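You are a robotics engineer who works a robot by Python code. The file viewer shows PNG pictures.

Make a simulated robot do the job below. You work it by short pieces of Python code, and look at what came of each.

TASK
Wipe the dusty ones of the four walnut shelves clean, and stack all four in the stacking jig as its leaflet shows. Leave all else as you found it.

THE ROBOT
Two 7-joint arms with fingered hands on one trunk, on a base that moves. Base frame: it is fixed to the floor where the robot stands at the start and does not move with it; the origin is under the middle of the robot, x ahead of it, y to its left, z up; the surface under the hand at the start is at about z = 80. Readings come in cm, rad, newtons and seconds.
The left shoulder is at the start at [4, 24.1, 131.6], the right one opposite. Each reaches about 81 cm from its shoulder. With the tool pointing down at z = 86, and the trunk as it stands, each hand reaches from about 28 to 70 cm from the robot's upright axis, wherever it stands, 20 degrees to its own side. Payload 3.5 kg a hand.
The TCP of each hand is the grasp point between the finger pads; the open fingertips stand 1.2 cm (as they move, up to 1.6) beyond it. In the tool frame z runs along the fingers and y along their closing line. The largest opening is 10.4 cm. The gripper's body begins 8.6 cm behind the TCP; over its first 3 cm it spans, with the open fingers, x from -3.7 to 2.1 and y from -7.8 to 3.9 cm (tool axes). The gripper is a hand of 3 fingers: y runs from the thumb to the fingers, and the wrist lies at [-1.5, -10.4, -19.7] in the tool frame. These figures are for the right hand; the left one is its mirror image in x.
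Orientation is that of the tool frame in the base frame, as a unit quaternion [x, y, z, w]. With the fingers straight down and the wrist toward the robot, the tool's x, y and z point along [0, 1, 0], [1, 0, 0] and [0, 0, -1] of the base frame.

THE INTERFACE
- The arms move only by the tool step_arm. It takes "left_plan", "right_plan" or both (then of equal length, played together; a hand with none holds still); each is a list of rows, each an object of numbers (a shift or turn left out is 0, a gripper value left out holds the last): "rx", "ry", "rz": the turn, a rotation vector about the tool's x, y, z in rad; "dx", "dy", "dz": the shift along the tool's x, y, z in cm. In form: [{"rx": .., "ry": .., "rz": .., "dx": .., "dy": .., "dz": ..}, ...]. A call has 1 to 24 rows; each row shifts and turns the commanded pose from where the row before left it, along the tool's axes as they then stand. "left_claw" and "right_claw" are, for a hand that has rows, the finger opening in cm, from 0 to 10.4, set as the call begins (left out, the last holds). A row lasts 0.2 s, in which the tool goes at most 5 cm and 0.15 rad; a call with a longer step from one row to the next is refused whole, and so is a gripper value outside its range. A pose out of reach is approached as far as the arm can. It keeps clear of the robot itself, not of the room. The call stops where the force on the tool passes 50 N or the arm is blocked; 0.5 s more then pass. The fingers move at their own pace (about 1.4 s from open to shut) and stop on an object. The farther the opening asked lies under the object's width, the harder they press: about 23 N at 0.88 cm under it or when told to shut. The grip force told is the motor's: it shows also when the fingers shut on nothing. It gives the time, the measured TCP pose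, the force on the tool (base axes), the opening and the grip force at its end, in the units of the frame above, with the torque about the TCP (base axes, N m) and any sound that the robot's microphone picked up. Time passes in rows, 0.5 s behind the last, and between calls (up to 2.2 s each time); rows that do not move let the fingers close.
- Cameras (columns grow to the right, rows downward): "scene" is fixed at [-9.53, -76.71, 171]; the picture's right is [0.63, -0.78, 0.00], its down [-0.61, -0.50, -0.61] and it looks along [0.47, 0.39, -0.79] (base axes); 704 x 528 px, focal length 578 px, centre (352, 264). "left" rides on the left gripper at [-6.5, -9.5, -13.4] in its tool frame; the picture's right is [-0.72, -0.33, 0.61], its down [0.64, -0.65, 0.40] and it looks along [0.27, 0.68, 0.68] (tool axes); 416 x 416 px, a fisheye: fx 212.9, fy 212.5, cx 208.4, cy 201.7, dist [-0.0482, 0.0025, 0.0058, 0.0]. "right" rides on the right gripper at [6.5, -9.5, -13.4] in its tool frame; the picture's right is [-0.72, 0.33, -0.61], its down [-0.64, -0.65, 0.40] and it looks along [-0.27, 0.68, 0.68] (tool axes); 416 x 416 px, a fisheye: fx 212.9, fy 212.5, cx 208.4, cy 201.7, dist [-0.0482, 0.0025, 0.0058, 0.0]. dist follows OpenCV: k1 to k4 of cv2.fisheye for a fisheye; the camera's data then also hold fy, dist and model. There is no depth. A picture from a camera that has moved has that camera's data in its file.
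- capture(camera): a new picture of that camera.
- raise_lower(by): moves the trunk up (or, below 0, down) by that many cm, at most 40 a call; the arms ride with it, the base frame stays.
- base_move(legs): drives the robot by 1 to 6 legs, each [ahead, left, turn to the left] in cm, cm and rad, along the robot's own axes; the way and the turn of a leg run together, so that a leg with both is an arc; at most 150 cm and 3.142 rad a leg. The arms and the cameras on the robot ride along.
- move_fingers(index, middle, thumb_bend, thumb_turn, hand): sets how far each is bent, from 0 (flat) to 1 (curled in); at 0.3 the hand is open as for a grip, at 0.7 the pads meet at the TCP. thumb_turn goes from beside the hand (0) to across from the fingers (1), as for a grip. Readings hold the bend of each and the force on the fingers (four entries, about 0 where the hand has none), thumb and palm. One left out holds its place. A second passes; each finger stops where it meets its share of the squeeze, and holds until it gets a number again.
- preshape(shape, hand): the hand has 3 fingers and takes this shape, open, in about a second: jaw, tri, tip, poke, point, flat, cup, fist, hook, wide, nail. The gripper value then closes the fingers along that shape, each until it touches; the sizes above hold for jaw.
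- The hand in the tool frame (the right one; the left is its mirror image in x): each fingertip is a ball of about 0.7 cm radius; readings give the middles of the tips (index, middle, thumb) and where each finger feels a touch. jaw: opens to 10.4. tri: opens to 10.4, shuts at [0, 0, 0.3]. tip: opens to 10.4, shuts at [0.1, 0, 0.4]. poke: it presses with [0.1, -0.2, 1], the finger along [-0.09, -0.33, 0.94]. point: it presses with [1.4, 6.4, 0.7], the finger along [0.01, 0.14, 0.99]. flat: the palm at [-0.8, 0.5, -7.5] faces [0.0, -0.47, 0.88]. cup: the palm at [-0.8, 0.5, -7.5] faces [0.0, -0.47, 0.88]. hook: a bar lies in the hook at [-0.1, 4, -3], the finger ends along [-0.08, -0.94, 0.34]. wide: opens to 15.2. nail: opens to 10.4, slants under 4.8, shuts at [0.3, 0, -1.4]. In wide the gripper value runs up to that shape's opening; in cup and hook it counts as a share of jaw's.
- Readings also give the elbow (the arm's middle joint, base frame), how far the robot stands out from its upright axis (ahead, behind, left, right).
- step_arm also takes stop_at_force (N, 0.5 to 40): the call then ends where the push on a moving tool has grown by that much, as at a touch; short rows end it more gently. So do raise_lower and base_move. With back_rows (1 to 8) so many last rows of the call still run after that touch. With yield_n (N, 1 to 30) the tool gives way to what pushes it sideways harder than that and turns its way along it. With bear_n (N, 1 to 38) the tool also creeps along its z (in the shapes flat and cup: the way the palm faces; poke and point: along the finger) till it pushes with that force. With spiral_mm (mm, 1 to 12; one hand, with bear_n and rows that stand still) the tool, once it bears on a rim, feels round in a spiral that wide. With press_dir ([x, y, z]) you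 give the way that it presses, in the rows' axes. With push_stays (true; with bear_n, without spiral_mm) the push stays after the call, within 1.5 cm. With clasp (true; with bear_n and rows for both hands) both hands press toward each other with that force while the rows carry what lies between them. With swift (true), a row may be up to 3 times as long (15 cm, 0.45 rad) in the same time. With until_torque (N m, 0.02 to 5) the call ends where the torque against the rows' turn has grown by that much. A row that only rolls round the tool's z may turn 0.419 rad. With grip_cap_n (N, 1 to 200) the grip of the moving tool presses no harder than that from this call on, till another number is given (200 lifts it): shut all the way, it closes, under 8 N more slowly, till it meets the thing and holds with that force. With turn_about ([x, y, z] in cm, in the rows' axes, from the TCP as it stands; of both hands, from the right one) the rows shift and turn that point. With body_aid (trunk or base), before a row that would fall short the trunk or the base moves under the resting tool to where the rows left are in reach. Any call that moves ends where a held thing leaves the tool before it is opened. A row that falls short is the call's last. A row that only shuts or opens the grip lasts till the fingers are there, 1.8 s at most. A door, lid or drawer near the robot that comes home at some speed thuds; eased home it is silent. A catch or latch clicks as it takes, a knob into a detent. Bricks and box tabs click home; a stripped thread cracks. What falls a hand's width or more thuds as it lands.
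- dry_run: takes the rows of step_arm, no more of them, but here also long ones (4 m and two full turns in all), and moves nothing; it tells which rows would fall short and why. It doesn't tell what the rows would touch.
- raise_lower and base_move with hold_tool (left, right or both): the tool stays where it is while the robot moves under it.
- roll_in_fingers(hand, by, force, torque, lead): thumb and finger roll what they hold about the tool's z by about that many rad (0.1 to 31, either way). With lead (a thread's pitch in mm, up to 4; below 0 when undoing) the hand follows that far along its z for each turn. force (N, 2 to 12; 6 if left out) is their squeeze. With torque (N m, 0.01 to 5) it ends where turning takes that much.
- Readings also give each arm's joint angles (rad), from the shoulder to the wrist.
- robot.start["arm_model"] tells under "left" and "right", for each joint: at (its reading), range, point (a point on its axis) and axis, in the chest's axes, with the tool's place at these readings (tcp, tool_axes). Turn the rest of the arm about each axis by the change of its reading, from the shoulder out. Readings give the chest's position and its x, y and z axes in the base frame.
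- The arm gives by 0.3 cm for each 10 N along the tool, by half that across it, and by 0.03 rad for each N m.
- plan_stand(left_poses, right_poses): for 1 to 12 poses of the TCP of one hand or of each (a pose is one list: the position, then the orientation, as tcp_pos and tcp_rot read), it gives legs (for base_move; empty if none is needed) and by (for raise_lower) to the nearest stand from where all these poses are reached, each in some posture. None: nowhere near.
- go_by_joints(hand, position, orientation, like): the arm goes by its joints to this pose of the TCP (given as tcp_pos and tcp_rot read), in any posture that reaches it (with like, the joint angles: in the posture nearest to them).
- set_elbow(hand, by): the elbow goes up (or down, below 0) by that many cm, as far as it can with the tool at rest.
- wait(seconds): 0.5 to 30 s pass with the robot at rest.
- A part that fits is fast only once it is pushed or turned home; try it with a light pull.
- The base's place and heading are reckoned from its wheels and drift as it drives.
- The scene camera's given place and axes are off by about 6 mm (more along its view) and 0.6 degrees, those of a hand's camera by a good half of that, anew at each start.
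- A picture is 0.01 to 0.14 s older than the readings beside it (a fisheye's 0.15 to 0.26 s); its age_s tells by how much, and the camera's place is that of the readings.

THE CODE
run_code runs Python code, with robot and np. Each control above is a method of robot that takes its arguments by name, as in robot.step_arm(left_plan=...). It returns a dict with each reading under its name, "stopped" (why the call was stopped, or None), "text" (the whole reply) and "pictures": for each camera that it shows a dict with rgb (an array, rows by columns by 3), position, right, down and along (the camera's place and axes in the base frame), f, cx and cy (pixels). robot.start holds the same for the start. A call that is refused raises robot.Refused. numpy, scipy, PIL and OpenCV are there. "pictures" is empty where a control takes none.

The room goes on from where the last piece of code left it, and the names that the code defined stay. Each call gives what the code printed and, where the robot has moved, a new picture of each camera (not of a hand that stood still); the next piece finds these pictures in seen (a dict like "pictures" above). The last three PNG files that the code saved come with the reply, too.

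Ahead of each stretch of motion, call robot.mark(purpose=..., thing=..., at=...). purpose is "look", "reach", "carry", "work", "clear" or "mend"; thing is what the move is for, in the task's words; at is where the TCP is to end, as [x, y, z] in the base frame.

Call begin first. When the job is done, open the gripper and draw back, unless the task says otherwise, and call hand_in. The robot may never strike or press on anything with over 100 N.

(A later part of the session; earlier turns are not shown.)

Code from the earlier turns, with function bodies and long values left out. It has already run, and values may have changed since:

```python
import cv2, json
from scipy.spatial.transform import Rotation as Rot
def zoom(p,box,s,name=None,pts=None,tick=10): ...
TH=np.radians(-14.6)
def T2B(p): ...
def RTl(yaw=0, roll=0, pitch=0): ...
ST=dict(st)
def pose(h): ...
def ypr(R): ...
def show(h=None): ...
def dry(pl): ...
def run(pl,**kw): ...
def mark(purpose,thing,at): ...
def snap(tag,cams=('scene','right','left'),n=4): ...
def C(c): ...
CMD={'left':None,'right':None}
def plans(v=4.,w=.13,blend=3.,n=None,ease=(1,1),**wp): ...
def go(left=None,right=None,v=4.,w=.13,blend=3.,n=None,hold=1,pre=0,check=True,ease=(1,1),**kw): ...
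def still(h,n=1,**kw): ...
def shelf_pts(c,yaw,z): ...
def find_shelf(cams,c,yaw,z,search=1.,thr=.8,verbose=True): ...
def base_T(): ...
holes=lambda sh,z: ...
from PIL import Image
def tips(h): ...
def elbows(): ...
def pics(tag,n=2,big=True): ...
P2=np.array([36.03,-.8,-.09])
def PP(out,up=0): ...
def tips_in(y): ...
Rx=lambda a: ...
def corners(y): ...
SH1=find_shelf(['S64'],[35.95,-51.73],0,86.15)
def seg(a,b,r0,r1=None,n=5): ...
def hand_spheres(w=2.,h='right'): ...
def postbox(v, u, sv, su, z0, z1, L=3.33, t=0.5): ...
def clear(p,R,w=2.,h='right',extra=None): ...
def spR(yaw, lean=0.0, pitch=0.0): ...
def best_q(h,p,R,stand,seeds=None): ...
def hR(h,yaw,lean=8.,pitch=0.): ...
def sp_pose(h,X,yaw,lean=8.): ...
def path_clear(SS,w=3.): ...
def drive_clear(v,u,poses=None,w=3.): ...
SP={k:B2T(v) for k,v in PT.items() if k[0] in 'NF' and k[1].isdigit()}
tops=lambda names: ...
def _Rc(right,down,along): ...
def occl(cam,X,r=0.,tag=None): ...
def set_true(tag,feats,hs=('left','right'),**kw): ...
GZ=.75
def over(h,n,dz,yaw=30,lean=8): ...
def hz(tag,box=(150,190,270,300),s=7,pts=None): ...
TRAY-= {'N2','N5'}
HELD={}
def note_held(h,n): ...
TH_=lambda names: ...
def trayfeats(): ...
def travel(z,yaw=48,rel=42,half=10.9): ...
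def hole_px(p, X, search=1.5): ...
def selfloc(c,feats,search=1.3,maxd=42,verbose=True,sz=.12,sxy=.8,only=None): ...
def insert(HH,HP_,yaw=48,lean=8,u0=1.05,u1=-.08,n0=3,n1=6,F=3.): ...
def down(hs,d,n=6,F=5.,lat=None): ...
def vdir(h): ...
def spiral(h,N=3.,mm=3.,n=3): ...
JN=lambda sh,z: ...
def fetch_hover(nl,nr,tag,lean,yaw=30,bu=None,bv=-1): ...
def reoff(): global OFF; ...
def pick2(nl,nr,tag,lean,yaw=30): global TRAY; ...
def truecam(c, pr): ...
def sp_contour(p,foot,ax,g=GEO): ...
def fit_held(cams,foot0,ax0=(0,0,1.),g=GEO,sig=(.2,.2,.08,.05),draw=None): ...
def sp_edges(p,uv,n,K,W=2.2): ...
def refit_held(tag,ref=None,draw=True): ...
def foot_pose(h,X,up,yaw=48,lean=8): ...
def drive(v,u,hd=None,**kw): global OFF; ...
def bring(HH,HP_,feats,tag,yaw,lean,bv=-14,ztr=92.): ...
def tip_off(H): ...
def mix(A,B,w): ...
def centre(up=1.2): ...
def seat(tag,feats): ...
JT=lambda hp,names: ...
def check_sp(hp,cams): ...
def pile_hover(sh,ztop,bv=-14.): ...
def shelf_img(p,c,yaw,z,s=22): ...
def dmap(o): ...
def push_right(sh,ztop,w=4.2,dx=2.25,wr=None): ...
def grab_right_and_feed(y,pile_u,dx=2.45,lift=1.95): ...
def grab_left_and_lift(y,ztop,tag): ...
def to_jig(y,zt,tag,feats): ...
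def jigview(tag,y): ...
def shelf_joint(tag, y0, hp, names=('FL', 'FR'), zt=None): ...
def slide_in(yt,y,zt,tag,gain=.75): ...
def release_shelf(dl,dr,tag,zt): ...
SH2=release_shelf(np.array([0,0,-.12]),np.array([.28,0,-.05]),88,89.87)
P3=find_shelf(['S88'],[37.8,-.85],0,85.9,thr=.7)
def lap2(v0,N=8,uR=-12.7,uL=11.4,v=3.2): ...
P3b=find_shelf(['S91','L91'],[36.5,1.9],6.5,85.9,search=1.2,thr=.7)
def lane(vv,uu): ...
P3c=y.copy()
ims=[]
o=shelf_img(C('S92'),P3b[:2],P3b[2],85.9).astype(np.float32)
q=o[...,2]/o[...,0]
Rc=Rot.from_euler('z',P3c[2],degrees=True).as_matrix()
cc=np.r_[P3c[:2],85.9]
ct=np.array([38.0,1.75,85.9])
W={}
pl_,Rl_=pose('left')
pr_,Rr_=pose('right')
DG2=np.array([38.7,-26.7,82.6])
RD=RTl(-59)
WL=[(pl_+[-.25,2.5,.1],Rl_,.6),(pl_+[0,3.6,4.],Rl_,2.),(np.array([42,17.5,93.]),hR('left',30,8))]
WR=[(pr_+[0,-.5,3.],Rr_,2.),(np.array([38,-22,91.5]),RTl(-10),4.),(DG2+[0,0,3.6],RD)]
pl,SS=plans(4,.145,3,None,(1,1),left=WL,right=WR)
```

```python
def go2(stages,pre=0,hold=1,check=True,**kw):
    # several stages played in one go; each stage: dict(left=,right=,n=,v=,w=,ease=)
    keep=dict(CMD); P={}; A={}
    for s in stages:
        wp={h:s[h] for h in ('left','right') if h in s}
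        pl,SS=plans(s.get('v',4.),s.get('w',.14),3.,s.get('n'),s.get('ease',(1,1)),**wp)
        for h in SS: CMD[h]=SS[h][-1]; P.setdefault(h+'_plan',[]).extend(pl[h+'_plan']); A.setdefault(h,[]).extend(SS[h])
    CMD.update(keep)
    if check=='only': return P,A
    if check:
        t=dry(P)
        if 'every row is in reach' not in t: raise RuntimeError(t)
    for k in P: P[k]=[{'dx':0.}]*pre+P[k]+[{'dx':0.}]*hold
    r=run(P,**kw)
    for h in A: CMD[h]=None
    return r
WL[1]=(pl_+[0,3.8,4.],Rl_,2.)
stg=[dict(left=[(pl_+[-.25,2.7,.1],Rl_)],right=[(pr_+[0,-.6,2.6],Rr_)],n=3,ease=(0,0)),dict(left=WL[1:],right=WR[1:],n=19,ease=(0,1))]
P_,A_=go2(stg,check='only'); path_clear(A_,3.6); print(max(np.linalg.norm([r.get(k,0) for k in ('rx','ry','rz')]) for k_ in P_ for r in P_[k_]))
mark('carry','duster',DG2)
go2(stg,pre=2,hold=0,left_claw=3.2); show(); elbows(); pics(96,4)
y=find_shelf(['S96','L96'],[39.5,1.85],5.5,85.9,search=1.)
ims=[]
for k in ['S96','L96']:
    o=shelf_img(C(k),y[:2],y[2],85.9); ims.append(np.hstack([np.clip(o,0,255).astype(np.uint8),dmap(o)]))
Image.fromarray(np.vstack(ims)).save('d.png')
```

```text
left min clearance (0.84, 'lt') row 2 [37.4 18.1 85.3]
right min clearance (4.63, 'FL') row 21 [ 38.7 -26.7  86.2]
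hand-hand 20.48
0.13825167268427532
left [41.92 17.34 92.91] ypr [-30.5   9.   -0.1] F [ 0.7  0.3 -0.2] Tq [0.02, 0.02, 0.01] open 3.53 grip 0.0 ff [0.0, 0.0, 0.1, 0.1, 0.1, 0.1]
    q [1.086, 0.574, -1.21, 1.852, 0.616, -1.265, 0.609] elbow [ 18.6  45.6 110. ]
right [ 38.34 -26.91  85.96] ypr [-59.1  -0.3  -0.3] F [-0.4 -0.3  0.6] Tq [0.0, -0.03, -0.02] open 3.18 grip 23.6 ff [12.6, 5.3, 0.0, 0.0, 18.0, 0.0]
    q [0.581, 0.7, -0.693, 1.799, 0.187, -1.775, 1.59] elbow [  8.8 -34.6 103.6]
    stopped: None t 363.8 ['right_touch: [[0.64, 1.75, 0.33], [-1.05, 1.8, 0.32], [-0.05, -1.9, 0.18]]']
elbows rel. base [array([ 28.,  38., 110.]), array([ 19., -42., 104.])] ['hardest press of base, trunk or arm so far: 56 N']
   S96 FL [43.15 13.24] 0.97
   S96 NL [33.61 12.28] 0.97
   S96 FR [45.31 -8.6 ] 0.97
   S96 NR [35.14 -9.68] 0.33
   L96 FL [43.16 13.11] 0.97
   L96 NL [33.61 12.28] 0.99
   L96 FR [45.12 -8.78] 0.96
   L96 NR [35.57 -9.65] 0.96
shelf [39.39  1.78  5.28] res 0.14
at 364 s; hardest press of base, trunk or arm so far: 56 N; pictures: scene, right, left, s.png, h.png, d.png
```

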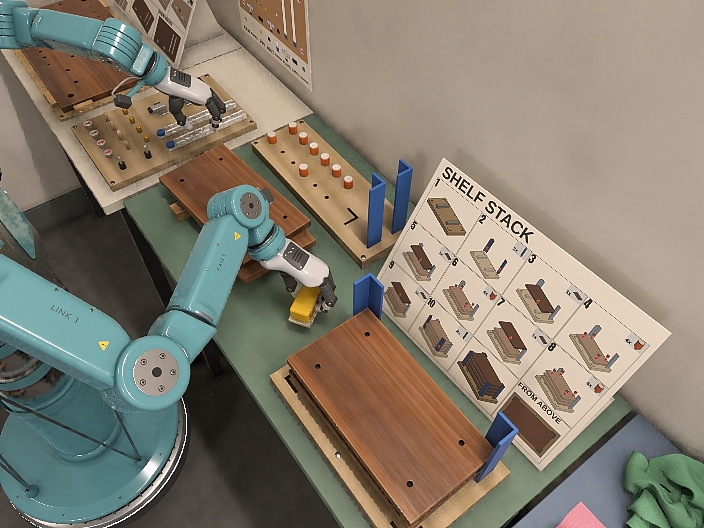

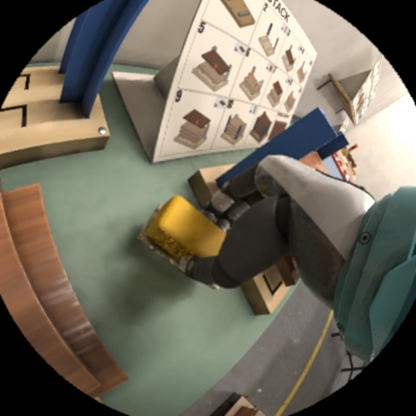

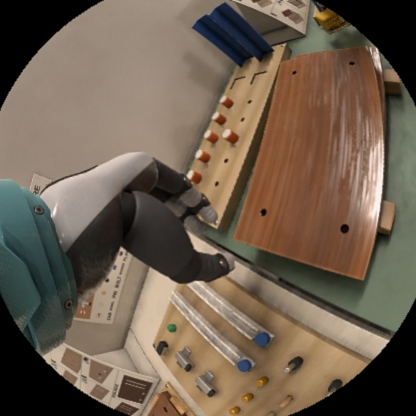

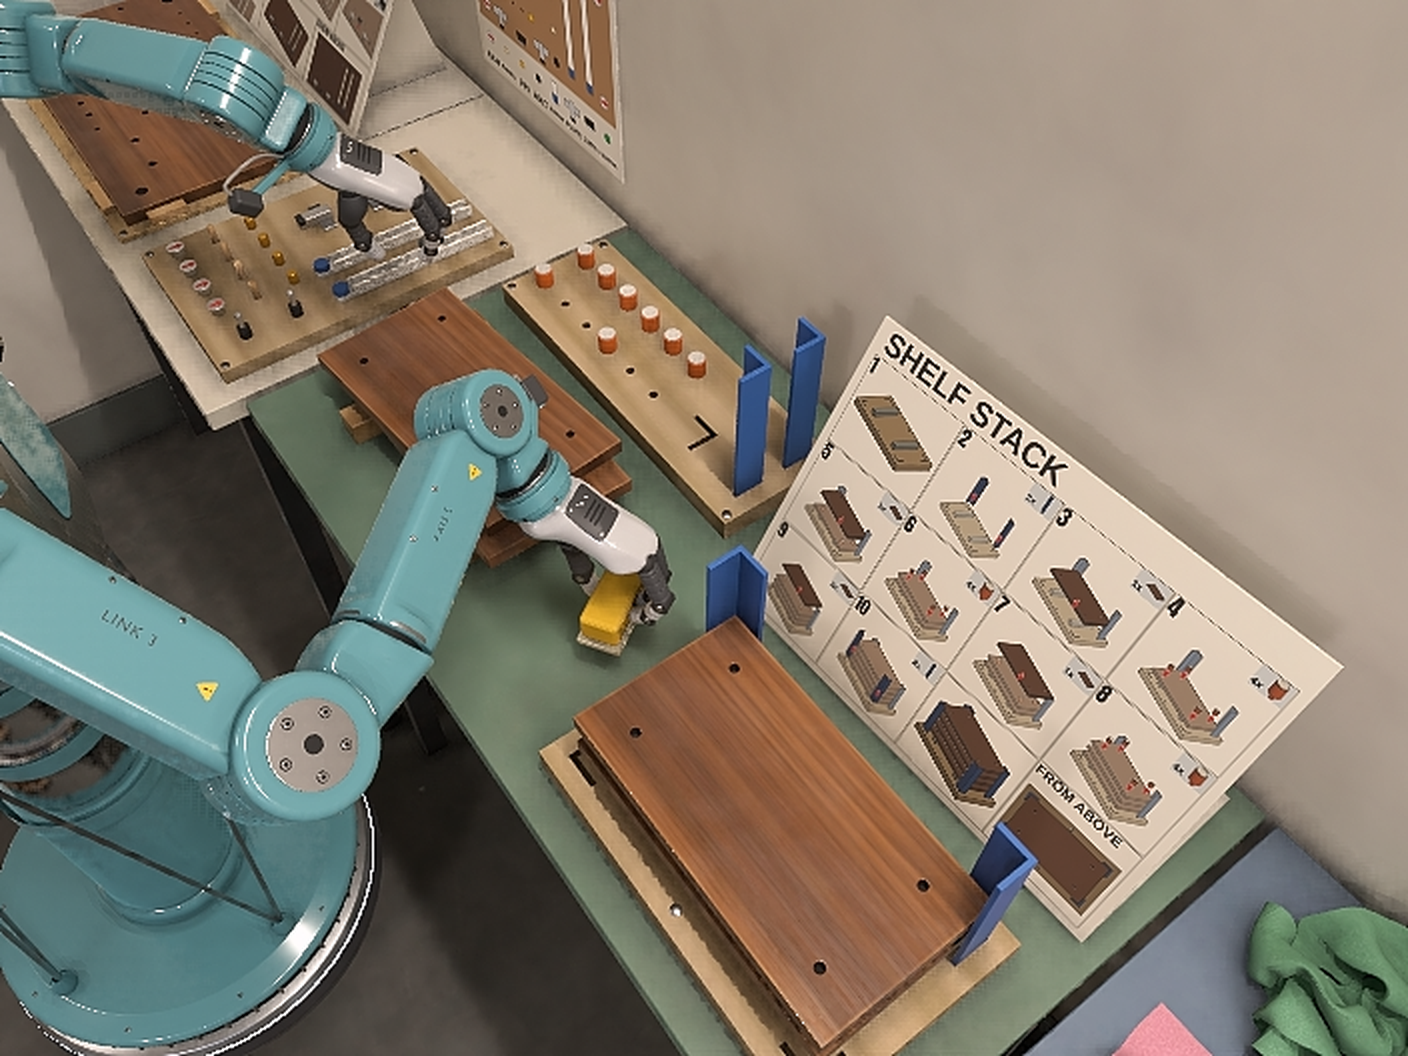

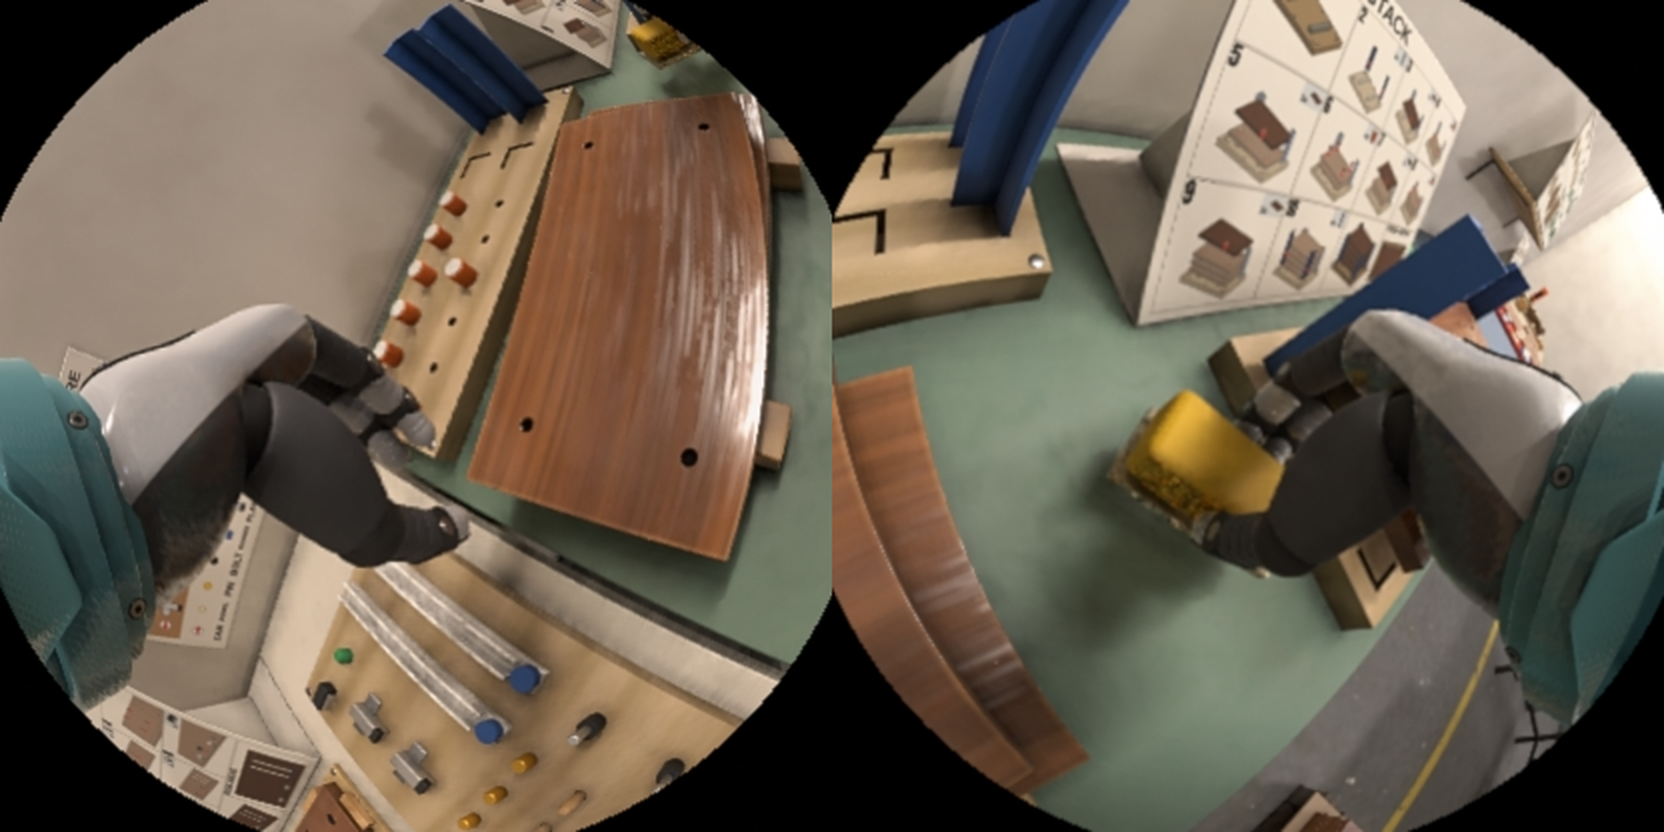

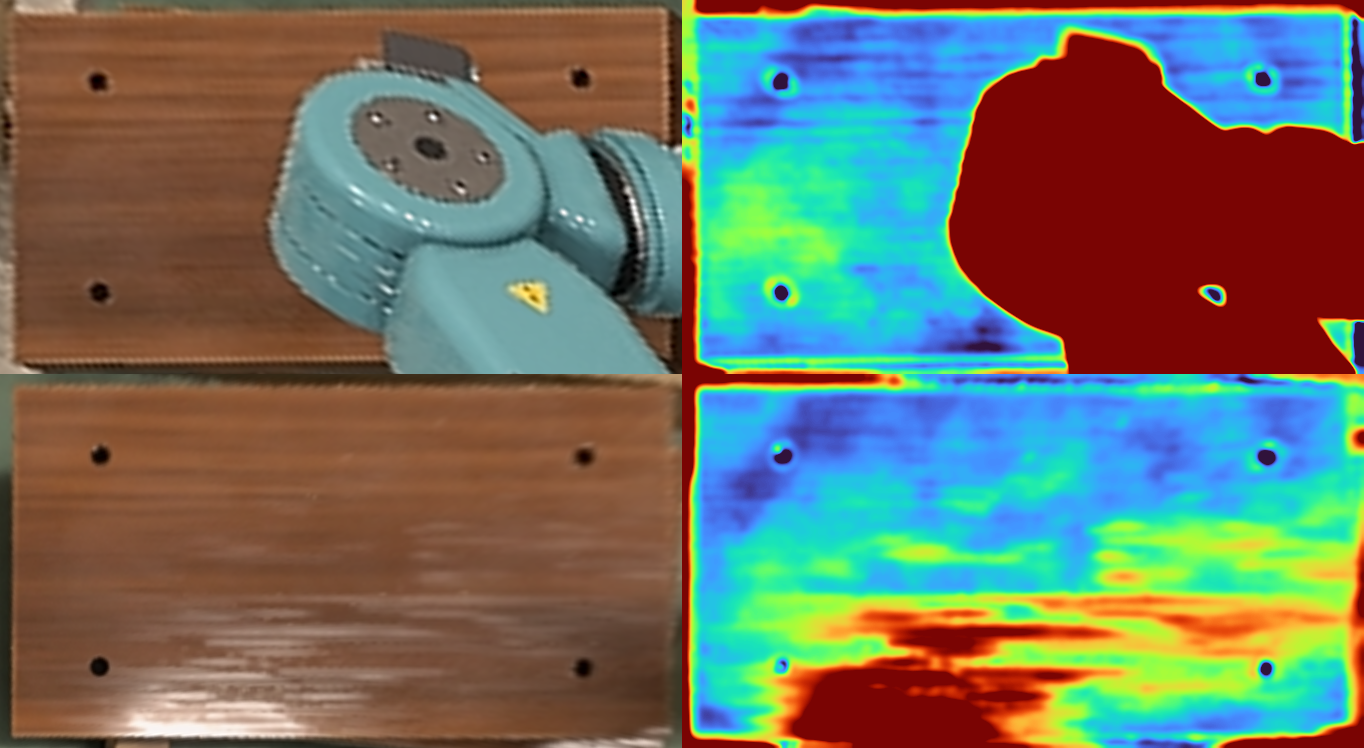

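```python
P3d=y.copy(); PILE=holes(P3d,85.9); CMD['left']=CMD['right']=None
mark('carry','duster',DG2)
go(right=[(np.array([38.6,-26.7,82.45]),RD)],n=5,hold=0,check=False,stop_at_force=2.5); show('right')
CMD['right']=None; pr_,Rr_=pose('right')
TR_=(np.array([42,0,93.]),hR('right',30,8))
stg=[dict(right=[(pr_+[0,0,3.5],Rr_)],n=2,ease=(0,0)),dict(right=[(pr_+[0,3,8.],RTl(-50),3.),TR_],ease=(0,1))]
P_,A_=go2(stg,check='only'); path_clear(A_,5.); print(len(A_['right']),dry(P_))
path_clear({'left':[pose('left')],'right':[TR_]},3.4)
for lean in (0,8):
    path_clear({'left':[over('left','N0',0,30,lean)],'right':[over('right','N3',0,30,lean)]},3.2)
HP2=shelf_pts(SH2[:2],SH2[2],89.87); print(HP2)
for yaw,lean in ((48,8),(48,0),(48,4),(40,0),(30,0),(60,0)):
    print(yaw,lean,[ (clear(*sp_pose(h,HP2[n]+[0,0,2.12-GZ],yaw,lean),1.6,h),clear(*sp_pose(h,HP2[n]+[0,0,2.12-GZ],yaw,lean),3.,h)) for h,n in (('left','FL'),('right','FR'))])
```

```text
STOPPED stopped in row 5 (right hand): the force on the tool changed by as much as was asked; the commanded pose now lies on the row's line, as far along as the tool got
right [ 38.67 -26.86  82.48] ypr [-58.9  -0.2   0.1] F [-0.3  0.5  0.4] Tq [0.02, 0.0, 0.0] open 3.18 grip 22.7 ff [12.8, 5.4, 0.1, 0.1, 18.4, 0.1]
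    q [0.552, 0.663, -0.719, 1.712, 0.133, -1.686, 1.611] elbow [  8.5 -33.6 102.6]
    stopped: stopped in row 5 (right hand): the force on the tool changed by as much as was asked; the commanded pose now lies on the row's line, as far along as the tool got t 366.0 ['right_touch: [[0.59, 1.74, 0.26], [-1.07, 1.76, 0.28], [0.0, -1.86, 0.17]]']
right min clearance (4.0, 'FL') row 0 [ 38.7 -26.9  84.2]
15 every row is in reach
right fingertips at the last pose, as now bent (base frame): [[42.0, -8.0, 92.7], [42.6, -9.6, 92.9], [37.9, -9.8, 92.9]]
left min clearance (10.61, 'lt') row 0 [41.9 17.3 92.9]
right min clearance (22.74, 'C') row 0 [42.  0. 93.]
hand-hand 8.07
left min clearance (6.88, 'lt') row 0 [56.6 14.9 84.4]
right min clearance (9.82, 'wall') row 0 [56.6  2.2 84.4]
hand-hand 5.34
left min clearance (6.88, 'lt') row 0 [56.6 14.9 84.3]
right min clearance (10.06, 'wall') row 0 [56.5  2.3 84.4]
hand-hand 3.51
{'FL': array([ 40.76549823, -40.68817424,  89.87      ]), 'NL': array([ 31.1655235 , -40.71020231,  89.87      ]), 'FR': array([ 40.81597922, -62.68811633,  89.87      ]), 'NR': array([ 31.21600449, -62.71014439,  89.87      ])}
48 8 [((1.61, 'FL'), (1.74, 'FL')), ((1.65, 'FR'), (1.81, 'FR'))]
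48 0 [((1.18, 'FL'), (1.18, 'FL')), ((1.26, 'FR'), (1.26, 'FR'))]
48 4 [((1.61, 'FL'), (1.69, 'FL')), ((1.65, 'FR'), (1.76, 'FR'))]
40 0 [((0.83, 'FL'), (0.83, 'FL')), ((0.9, 'FR'), (0.9, 'FR'))]
30 0 [((0.41, 'FL'), (0.41, 'FL')), ((0.48, 'FR'), (0.48, 'FR'))]
60 0 [((1.47, 'FL'), (1.47, 'FL')), ((1.51, 'FR'), (1.51, 'FR'))]
at 366 s; hardest press of base, trunk or arm so far: 56 N; pictures: scene, right
```

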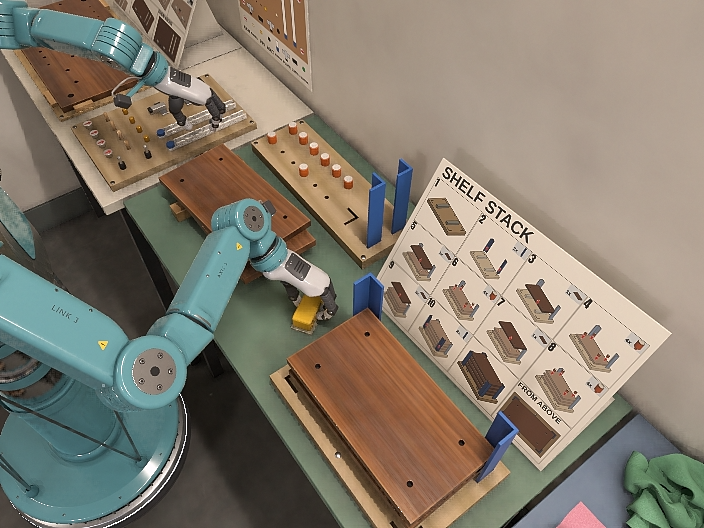

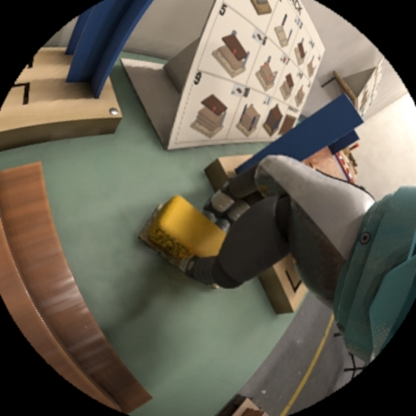

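```python
mark('clear','duster',TR_[0])
TR_=(np.array([42,0,93.]),hR('right',30,0))
stg=[dict(right=[(pr_+[0,0,3.5],Rr_)],n=2,ease=(0,0)),dict(right=[(pr_+[0,3,8.],RTl(-50),3.),TR_],ease=(0,1))]
go2(stg,pre=2,hold=0,right_claw=4.8); show('right'); elbows()
def fetch_hover(nl,nr,tag,lean,yaw=30,bu=None,bv=-1,w=3.2):
    bu=(SP[nl][1]+SP[nr][1])/2 if bu is None else bu
    drive_clear(bv,bu,None,3.2)
    mark('reach','spacers',over('right',nr,2.8,yaw,lean)[0])
    drive(bv,bu,0); CMD['left']=CMD['right']=None
    W={'left':[over('left',nl,6.4,yaw,lean)+(2.5,),over('left',nl,3.,yaw,lean)],'right':[over('right',nr,6.4,yaw,lean)+(2.5,),over('right',nr,3.,yaw,lean)]}
    for h in W: W[h][0][0][0]-=2
    pl,SS=plans(3.5,.13,3,None,(1,1),**W); path_clear(SS,3.2)
    kw={h+'_claw':w for h in W if abs(ST[h+'_opening']-w)>.5}
    r=go(**W,v=3.5,hold=2,**kw); show(); elbows(); snap(tag,n=4)
    set_true(tag,trayfeats()+PILE,search=1.5)
    for h,n in (('left',nl),('right',nr)): print(h,'off target',(CMD[h][0]-over(h,n,3.,yaw,lean)[0]).round(2))
fetch_hover('N0','N3',97,0,30,7.5,-2); pics(97,4)
```

```text
right [42.11  0.1  93.2 ] ypr [30.3 -0.2 -0. ] F [-1.   0.6  0. ] Tq [0.01, 0.02, 0.01] open 4.83 grip 0.1 ff [0.0, 0.0, 0.0, 0.0, 0.0, 0.0]
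    q [0.934, 0.473, -0.97, 1.782, 0.658, -1.288, 0.487] elbow [ 17.5 -28.2 106.7]
    stopped: None t 370.9 []
elbows rel. base [array([ 28.,  39., 110.]), array([ 27., -36., 107.])] ['hardest press of base, trunk or arm so far: 56 N']
left min clearance (10.51, 'lt') row 28 [49.5 17.5 92.9]
right min clearance (16.47, 'wall') row 29 [49.9  0.3 93.2]
hand-hand 8.85
base (array([-2.14411998,  7.75177074]), np.float64(0.04792269135080266)) None t 372.2
left min clearance (8.11, 'lt') row 4 [56.6 14.9 87.4]
right min clearance (9.82, 'wall') row 4 [56.6  2.2 87.4]
hand-hand 5.34
left [56.49 15.15 87.36] ypr [-30.1  -0.2  -0.2] F [-0.3 -0.7  0. ] Tq [-0.04, -0.01, -0.02] open 3.53 grip 0.1 ff [0.1, 0.1, 0.0, 0.1, 0.0, 0.0]
    q [1.072, 0.393, -1.173, 1.349, 0.778, -0.967, 0.387] elbow [ 27.8  41.1 108.7]
right [56.47  2.22 87.39] ypr [30.3 -0.2 -0. ] F [-0.5 -0.8 -0.4] Tq [-0.02, 0.01, 0.02] open 3.1 grip 0.0 ff [0.0, 0.1, 0.0, 0.0, 0.0, 0.0]
    q [0.977, 0.29, -0.998, 1.319, 0.661, -1.051, 0.307] elbow [ 27.  -22.8 106.1]
    stopped: None t 373.8 []
elbows rel. base [array([ 30.,  33., 109.]), array([ 29., -31., 106.])] ['hardest press of base, trunk or arm so far: 56 N']
L97 ['N0', 'N3', 'hN1', 'hN2', 'FL'] shift [0.01 0.12 0.09] turn [-0.15  0.01  0.09] res px [0.2 0.6 0.1 0.  0.1]
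    left [56.38 15.15 87.43] [-30.1  -0.2  -0.1]
R97 ['F1', 'N0', 'hN1', 'hN2', 'hN4', 'hN5', 'FL'] shift [ 0.09 -0.21  0.05] turn [-0.03 -0.01  0.11] res px [0.3 0.1 0.2 0.  0.1 0.1 0. ]
    right [56.58  2.19 87.36] [30.3 -0.2  0.1]
left off target [-0.2   0.2   0.07]
right off target [ 0.02 -0.01 -0.01]
at 374 s; hardest press of base, trunk or arm so far: 56 N; pictures: scene, right, left, s.png, h.png
```

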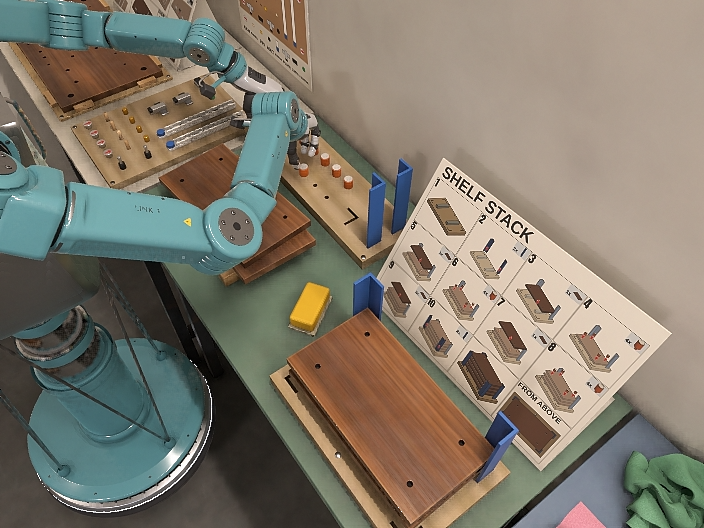

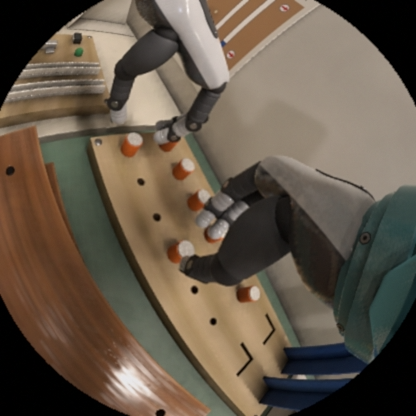

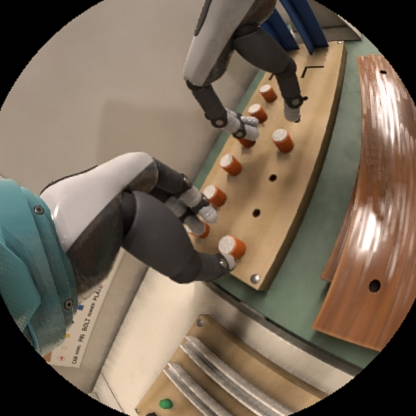

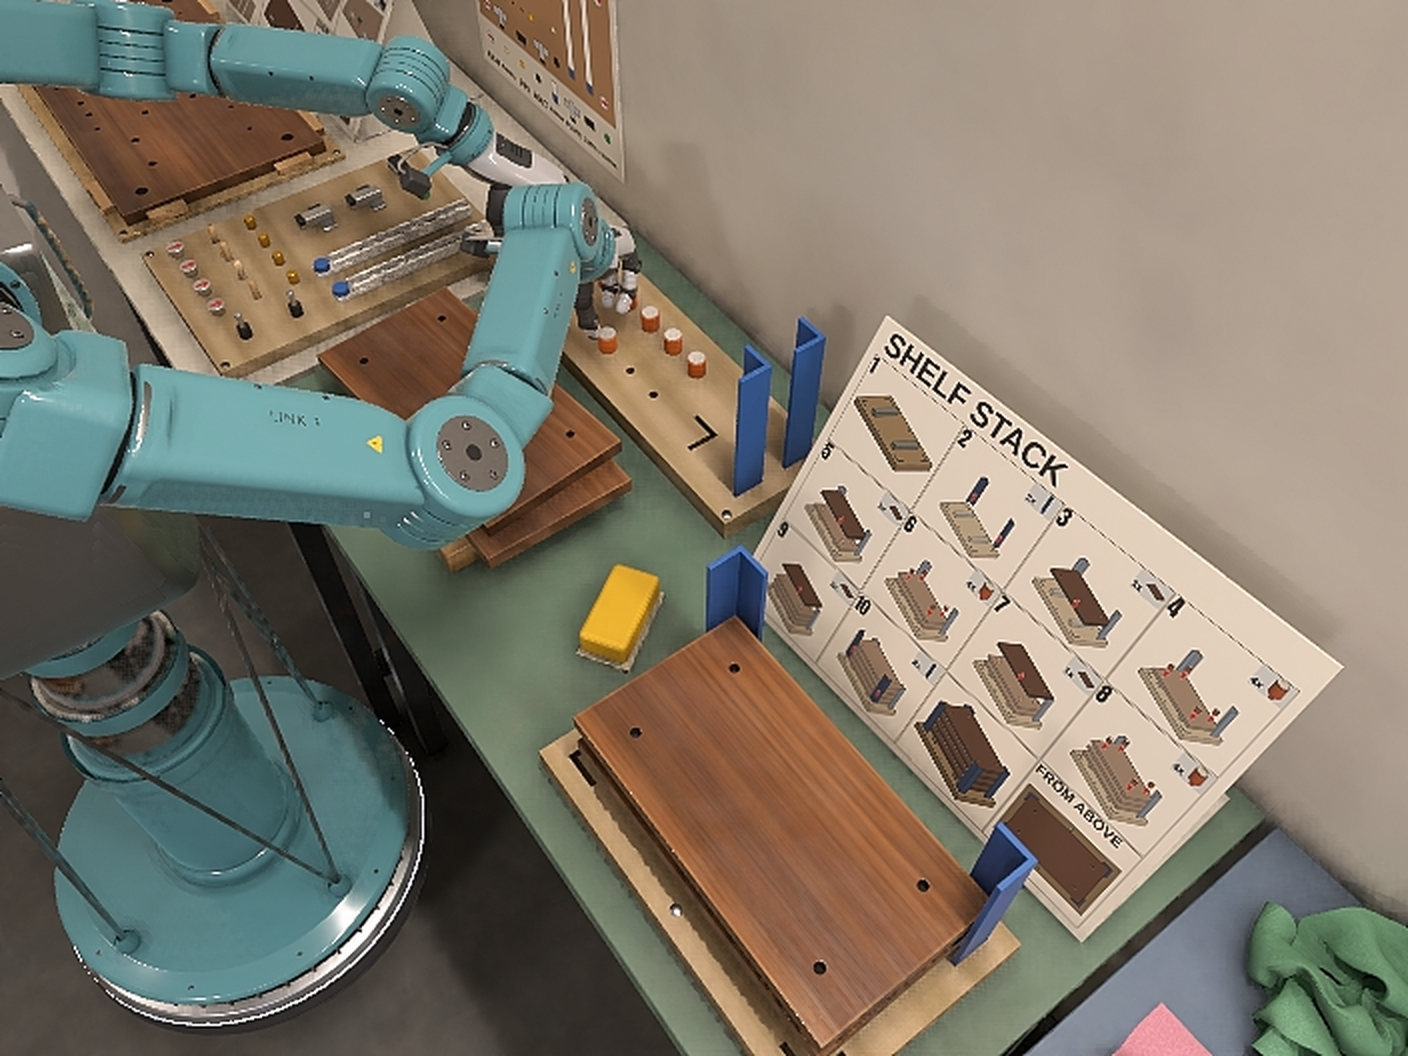

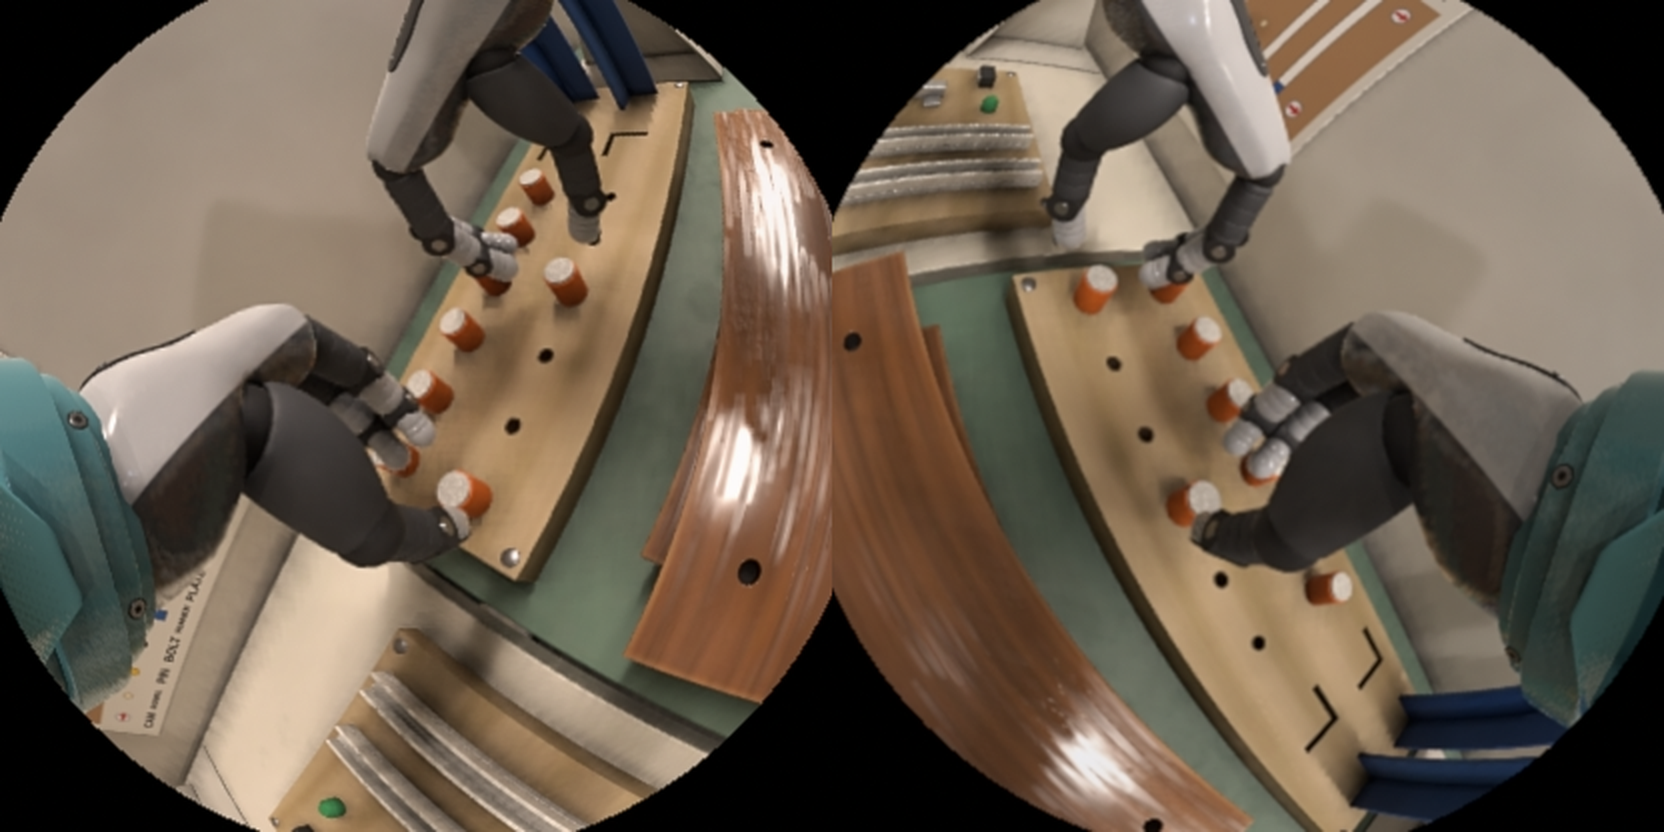

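```python
def pick2(nl,nr,tag,lean,yaw=30):
    global TRAY
    reoff(); N={'left':nl,'right':nr}
    W={h:[over(h,N[h],2.1,yaw,lean)+(.6,),over(h,N[h],0,yaw,lean)] for h in N}
    mark('reach','spacers',W['right'][-1][0])
    go(**W,n=5,hold=0,check=False)
    still('both',2,left_claw=0,right_claw=0,grip_cap_n=10)
    print({h:(ST[h+'_opening'],ST[h+'_finger forces'],ST[h+'_fingertips']) for h in N}); snap(tag,('left','right'),4)
    if min(ST[h+'_opening'] for h in N)<1.0 or min(ST[h+'_finger_force'] for h in N)<5: raise RuntimeError('grip')
    TRAY-={nl,nr}; set_true(tag,[f for f in trayfeats() if f[0] not in('h'+nl,'h'+nr)]+PILE,search=.7)
    for h in N: note_held(h,N[h])
    mark('carry','spacers',CMD['right'][0]+[0,0,3])
    go(**{h:[(CMD[h][0]+[0,0,2.6],CMD[h][1])] for h in N},n=4,hold=2,check=False)
    show(); snap(tag+1,n=6); set_true(tag+1,trayfeats()+PILE,search=.7)
    for h in N: print(h,'foot - tray hole',(CMD[h][0]+CMD[h][1]@HELD[h][0]-np.r_[SP[N[h]][:2],82.63]).round(2),ST[h+'_fingertips'])
    box=(170,210,250,275)
    Image.fromarray(np.vstack([np.hstack([zoom(C(k+str(t)),box,9) for k in 'LR']) for t in (tag,tag+1)])).save('a.png')
pick2('N0','N3',98,0); H0=dict(HELD); H1_=refit_held(99)
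```

```text
{'left': (1.47, [3.2, 2.8, 0.1, 0.0, 5.7, 0.1], [[-0.53, 1.19, 0.32], [1.09, 1.12, 0.45], [0.07, -1.6, 0.26]]), 'right': (1.2, [4.1, 5.0, 0.0, 0.1, 7.4, 0.0], [[0.61, 1.15, 0.42], [-1.17, 1.26, 0.35], [0.18, -1.54, 0.25]])}
L98 ['hN1', 'hN2', 'hN5', 'FL'] shift [0.01 0.02 0.02] turn [-0.11 -0.01  0.16] res px [0.1 0.2 0.4 0.1]
    left [56.65 14.91 84.54] [-30.   -0.2  -0.2]
R98 ['F5', 'hN1', 'hN2', 'hN4', 'hN5'] shift [-0.03 -0.01 -0.01] turn [-0.04 -0.01  0.26] res px [0.2 0.  0.  0.2 0.1]
    right [56.48  2.31 84.48] [29.9 -0.1 -0. ]
left foot in tool [0.12 0.03 1.91] grip point [0.12 0.02 0.54]
right foot in tool [-0.25  0.12  1.84] grip point [-0.25  0.12  0.47]
left [56.6  14.91 86.92] ypr [-30.1  -0.1  -0.3] F [-0.2 -0.6 -0.1] Tq [0.01, 0.0, 0.03] open 1.47 grip 6.8 ff [3.3, 2.9, 0.0, 0.1, 5.8, 0.0]
    q [1.063, 0.379, -1.164, 1.326, 0.771, -0.96, 0.377] elbow [ 28.   40.4 108.4]
right [56.45  2.3  87.03] ypr [29.7 -0.1  0.1] F [ 0.1 -0.6  0.2] Tq [-0.02, 0.0, 0.04] open 1.2 grip 6.6 ff [4.2, 4.9, 0.1, 0.0, 7.4, 0.1]
    q [0.967, 0.284, -0.993, 1.316, 0.646, -1.049, 0.314] elbow [ 27.1 -22.6 106.1]
    stopped: None t 378.6 ['left_touch: [[-0.22, 0.71, 0.34], [0.83, 0.75, 0.47], [0.06, -1.12, 0.23]]', 'right_touch: [[0.23, 0.78, 0.42], [-0.97, 0.89, 0.41], [-0.14, -0.91, 0.31]]']
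L99 ['hN0', 'hN1', 'hN2', 'hN3', 'hN4', 'hN5', 'FL'] shift [-0.04  0.15 -0.07] turn [-0.07  0.02  0.13] res px [0.2 0.2 0.  0.3 0.1 0.  0.1]
    left [56.57 14.94 87.04] [-30.   -0.2  -0.1]
R99 ['F5', 'hN0', 'hN1', 'hN2', 'hN3', 'hN4', 'hN5'] shift [ 0.03 -0.05  0.08] turn [-0.06 -0.01  0.32] res px [0.1 0.2 0.2 0.2 0.4 0.1 0.1]
    right [56.55  2.22 87.05] [30.  -0.1  0.1]
left foot - tray hole [-0.08  0.03  2.5 ] [[-0.53, 1.19, 0.32], [1.09, 1.12, 0.45], [-0.03, -1.64, 0.27]]
right foot - tray hole [ 0.07 -0.09  2.58] [[0.61, 1.15, 0.42], [-1.17, 1.26, 0.35], [0.18, -1.54, 0.25]]
left foot [-0.06 -0.02  0.07] tip [-0.04 -0.    0.07] tilt [-0.9 -1.4] {'felt': (10, 0.0), 'peg': (7, 0.14), 'rim': (12, -0.06), 'side': (7, -0.03)}
right foot [-0.14  0.06  0.02] tip [-0.17  0.08  0.03] tilt [ 1.9 -1.8] {'felt': (7, -0.05), 'peg': (7, 0.12), 'rim': (12, -0.19), 'side': (9, -0.01)}
at 379 s; hardest press of base, trunk or arm so far: 56 N; pictures: scene, right, left, a.png, b.png
```

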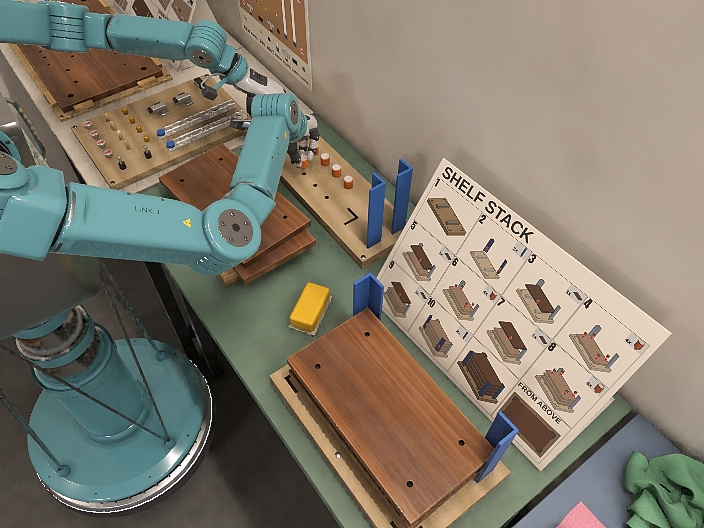

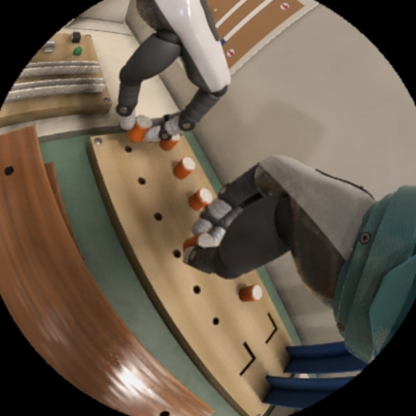

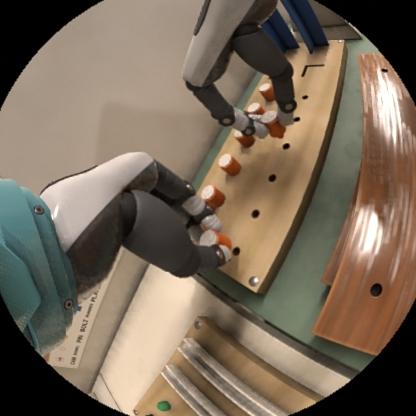

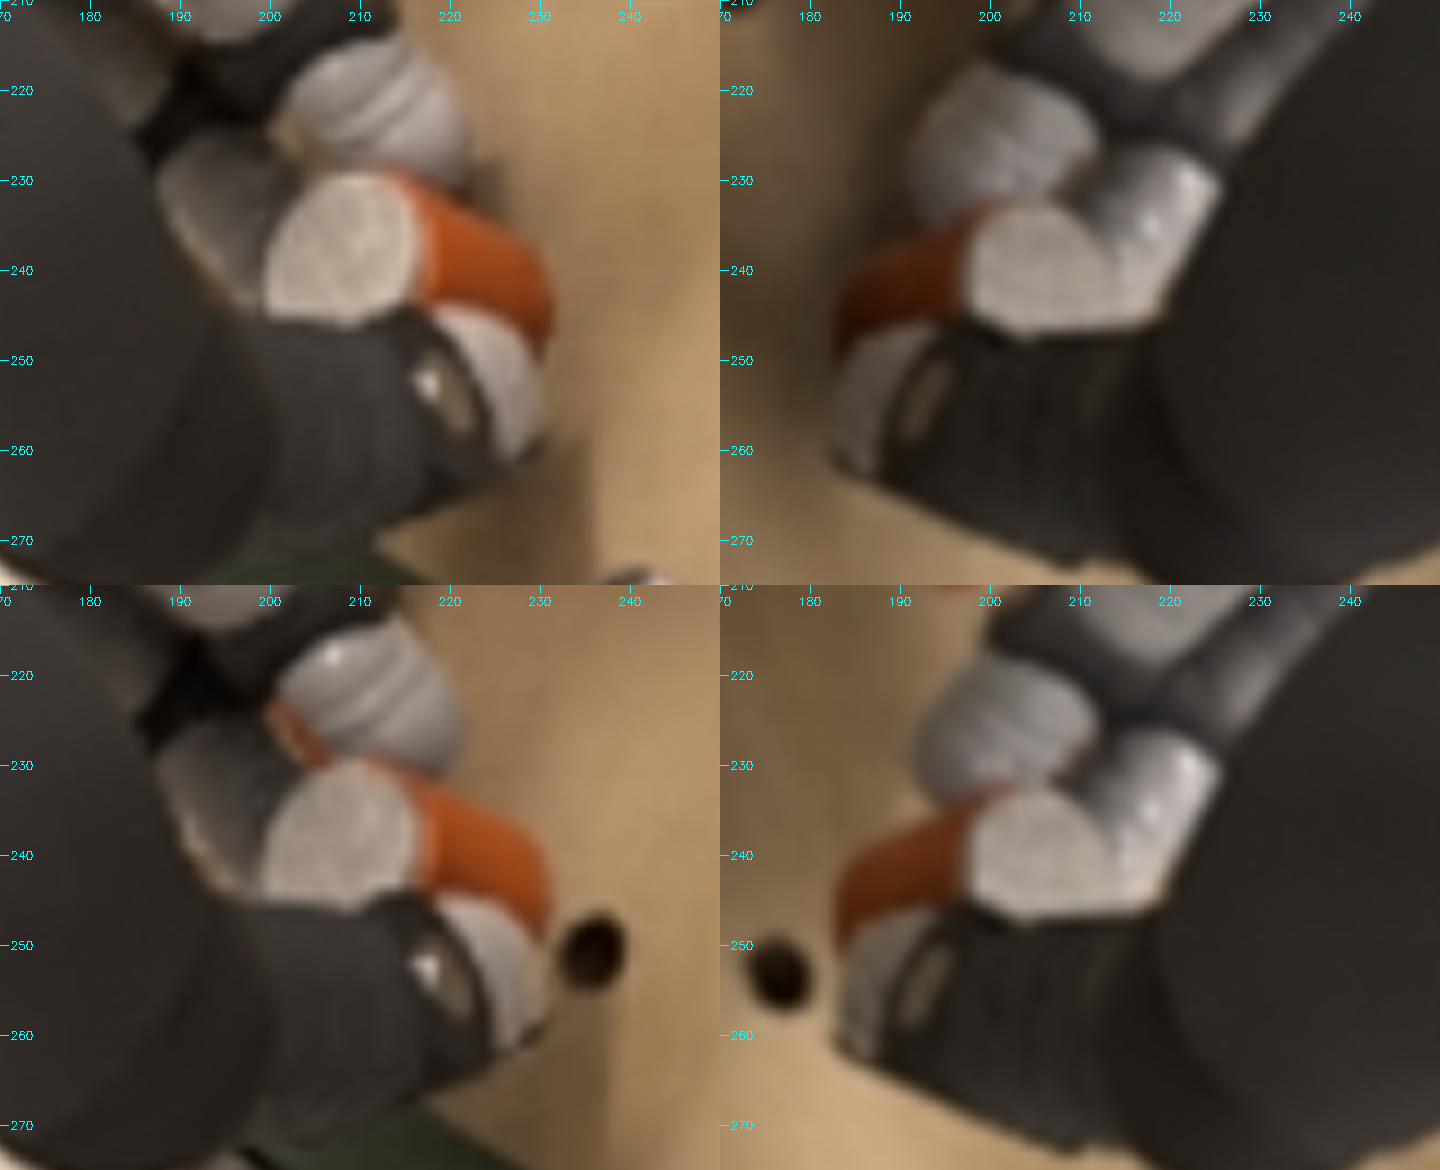

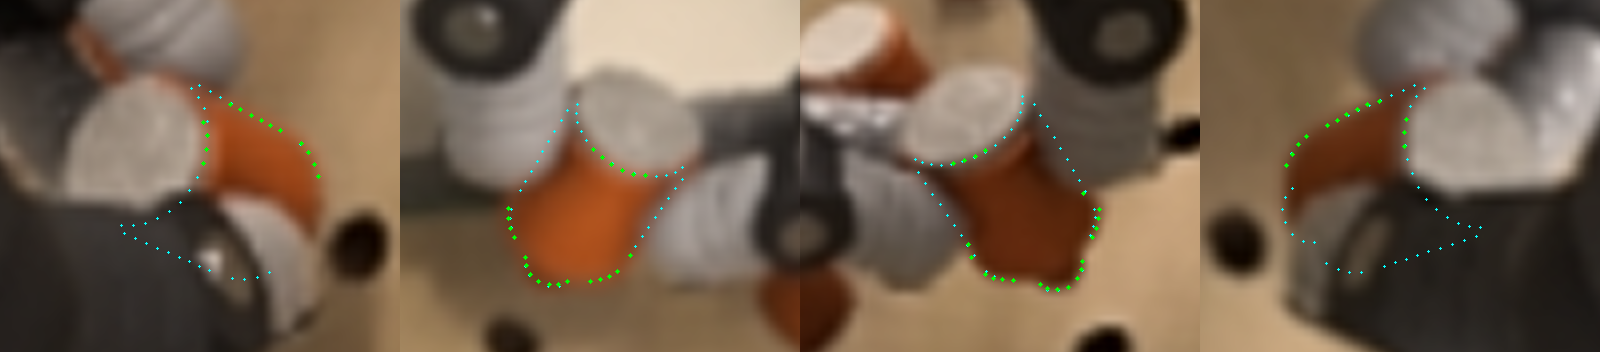

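```python
HELD.update(mix(H0,H1_,.75))
def path_clear(SS,w=3.):
    mn=99
    for h,S in SS.items():
        c=[clear(p,R,w,h) for p,R in S]; i=int(np.argmin([x[0] for x in c])); print(h,'min clearance',c[i],'row',i,S[i][0].round(1)); mn=min(mn,c[i][0])
    if len(SS)==2:
        d=[]
        for (p,R),(p2,R2) in zip(SS['left'],SS['right']):
            A=hand_spheres(w,'left'); B=hand_spheres(w,'right'); XA=A[:,:3]@R.T+p; XB=B[:,:3]@R2.T+p2
            d.append((np.linalg.norm(XA[:,None]-XB[None],axis=2)-A[:,3:]-B[:,3]).min())
        print('hand-hand',round(min(d),2)); mn=min(mn,min(d))
    return mn
def drive_clear(v,u,poses=None,w=3.):
    b,_=base_T(); d=np.r_[np.array([v,u])-b,0]; poses=poses or {h:pose(h) for h in ('left','right')}
    return path_clear({h:[(p+d*t,R) for t in np.linspace(0,1,30)] for h,(p,R) in poses.items()},w)
def bring(HH,HP_,feats,tag,yaw,lean,bv=-14,ztr=92.):
    b,_=base_T(); reoff()
    TP={h:(np.array([b[0]+42,b[1]+s*10.9,ztr]),foot_pose(h,[0,0,0],0,yaw,lean)[1]) for h,s in (('left',1),('right',-1))}
    W={h:[(np.r_[CMD[h][0][:2]+[-3,0],min(ztr,91.5)],CMD[h][1],3.),TP[h]] for h in TP}
    pl,SS=plans(4,.13,3,None,(1,1),**W); assert path_clear(SS,1.6)>1.5 and drive_clear(bv,-51.7,TP,1.6)>2.
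    mark('carry','spacers',foot_pose('right',HP_[HH['right']],0,yaw,lean)[0])
    go(**W,v=4,hold=0); elbows(); r=drive(bv,-51.7,0); assert not r['stopped']
    W={h:[foot_pose(h,HP_[HH[h]],2.6,yaw,lean)] for h in HH}
    if HH['left']=='FL':
        for h in W: W[h].insert(0,(W[h][0][0]+[-3,0,1.0],W[h][0][1],2.))
    pl,SS=plans(3.2,.13,3,None,(1,1),**W); assert path_clear(SS,1.6)>.9
    go(**W,v=3.2,hold=2); show(); elbows(); snap(tag,n=6); set_true(tag,feats,search=1.4)
    for h in HH: print(h,'foot - hole',(CMD[h][0]+CMD[h][1]@HELD[h][0]-HP_[HH[h]]).round(2),'tilt',np.degrees(CMD[h][1]@HELD[h][1])[:2].round(1))
    hz(tag)
HH={'left':'FL','right':'FR'}; HP_=HP2
for yaw in (48,55,62):
    print(yaw,[clear(*foot_pose(h,HP_[HH[h]],up,yaw,0),1.6,h) for h in HH for up in (0,2.6)])
    for bv in (-14,-12):
        for h in HH:
            o=best_q(h,*foot_pose(h,HP_[HH[h]],0,yaw,0),(*T2B([bv,-51.7,0])[:2],TH,-8)) if False else None
```

```text
48 [(1.07, 'FL'), (1.54, 'FL'), (1.59, 'FR'), (1.74, 'FR')]
55 [(1.22, 'FL'), (1.75, 'FL'), (1.79, 'FR'), (1.93, 'FR')]
62 [(1.3, 'FL'), (1.51, 'FL'), (1.81, 'FR'), (1.93, 'FR')]
at 379 s; hardest press of base, trunk or arm so far: 56 N; pictures: none, as the robot has not moved
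```

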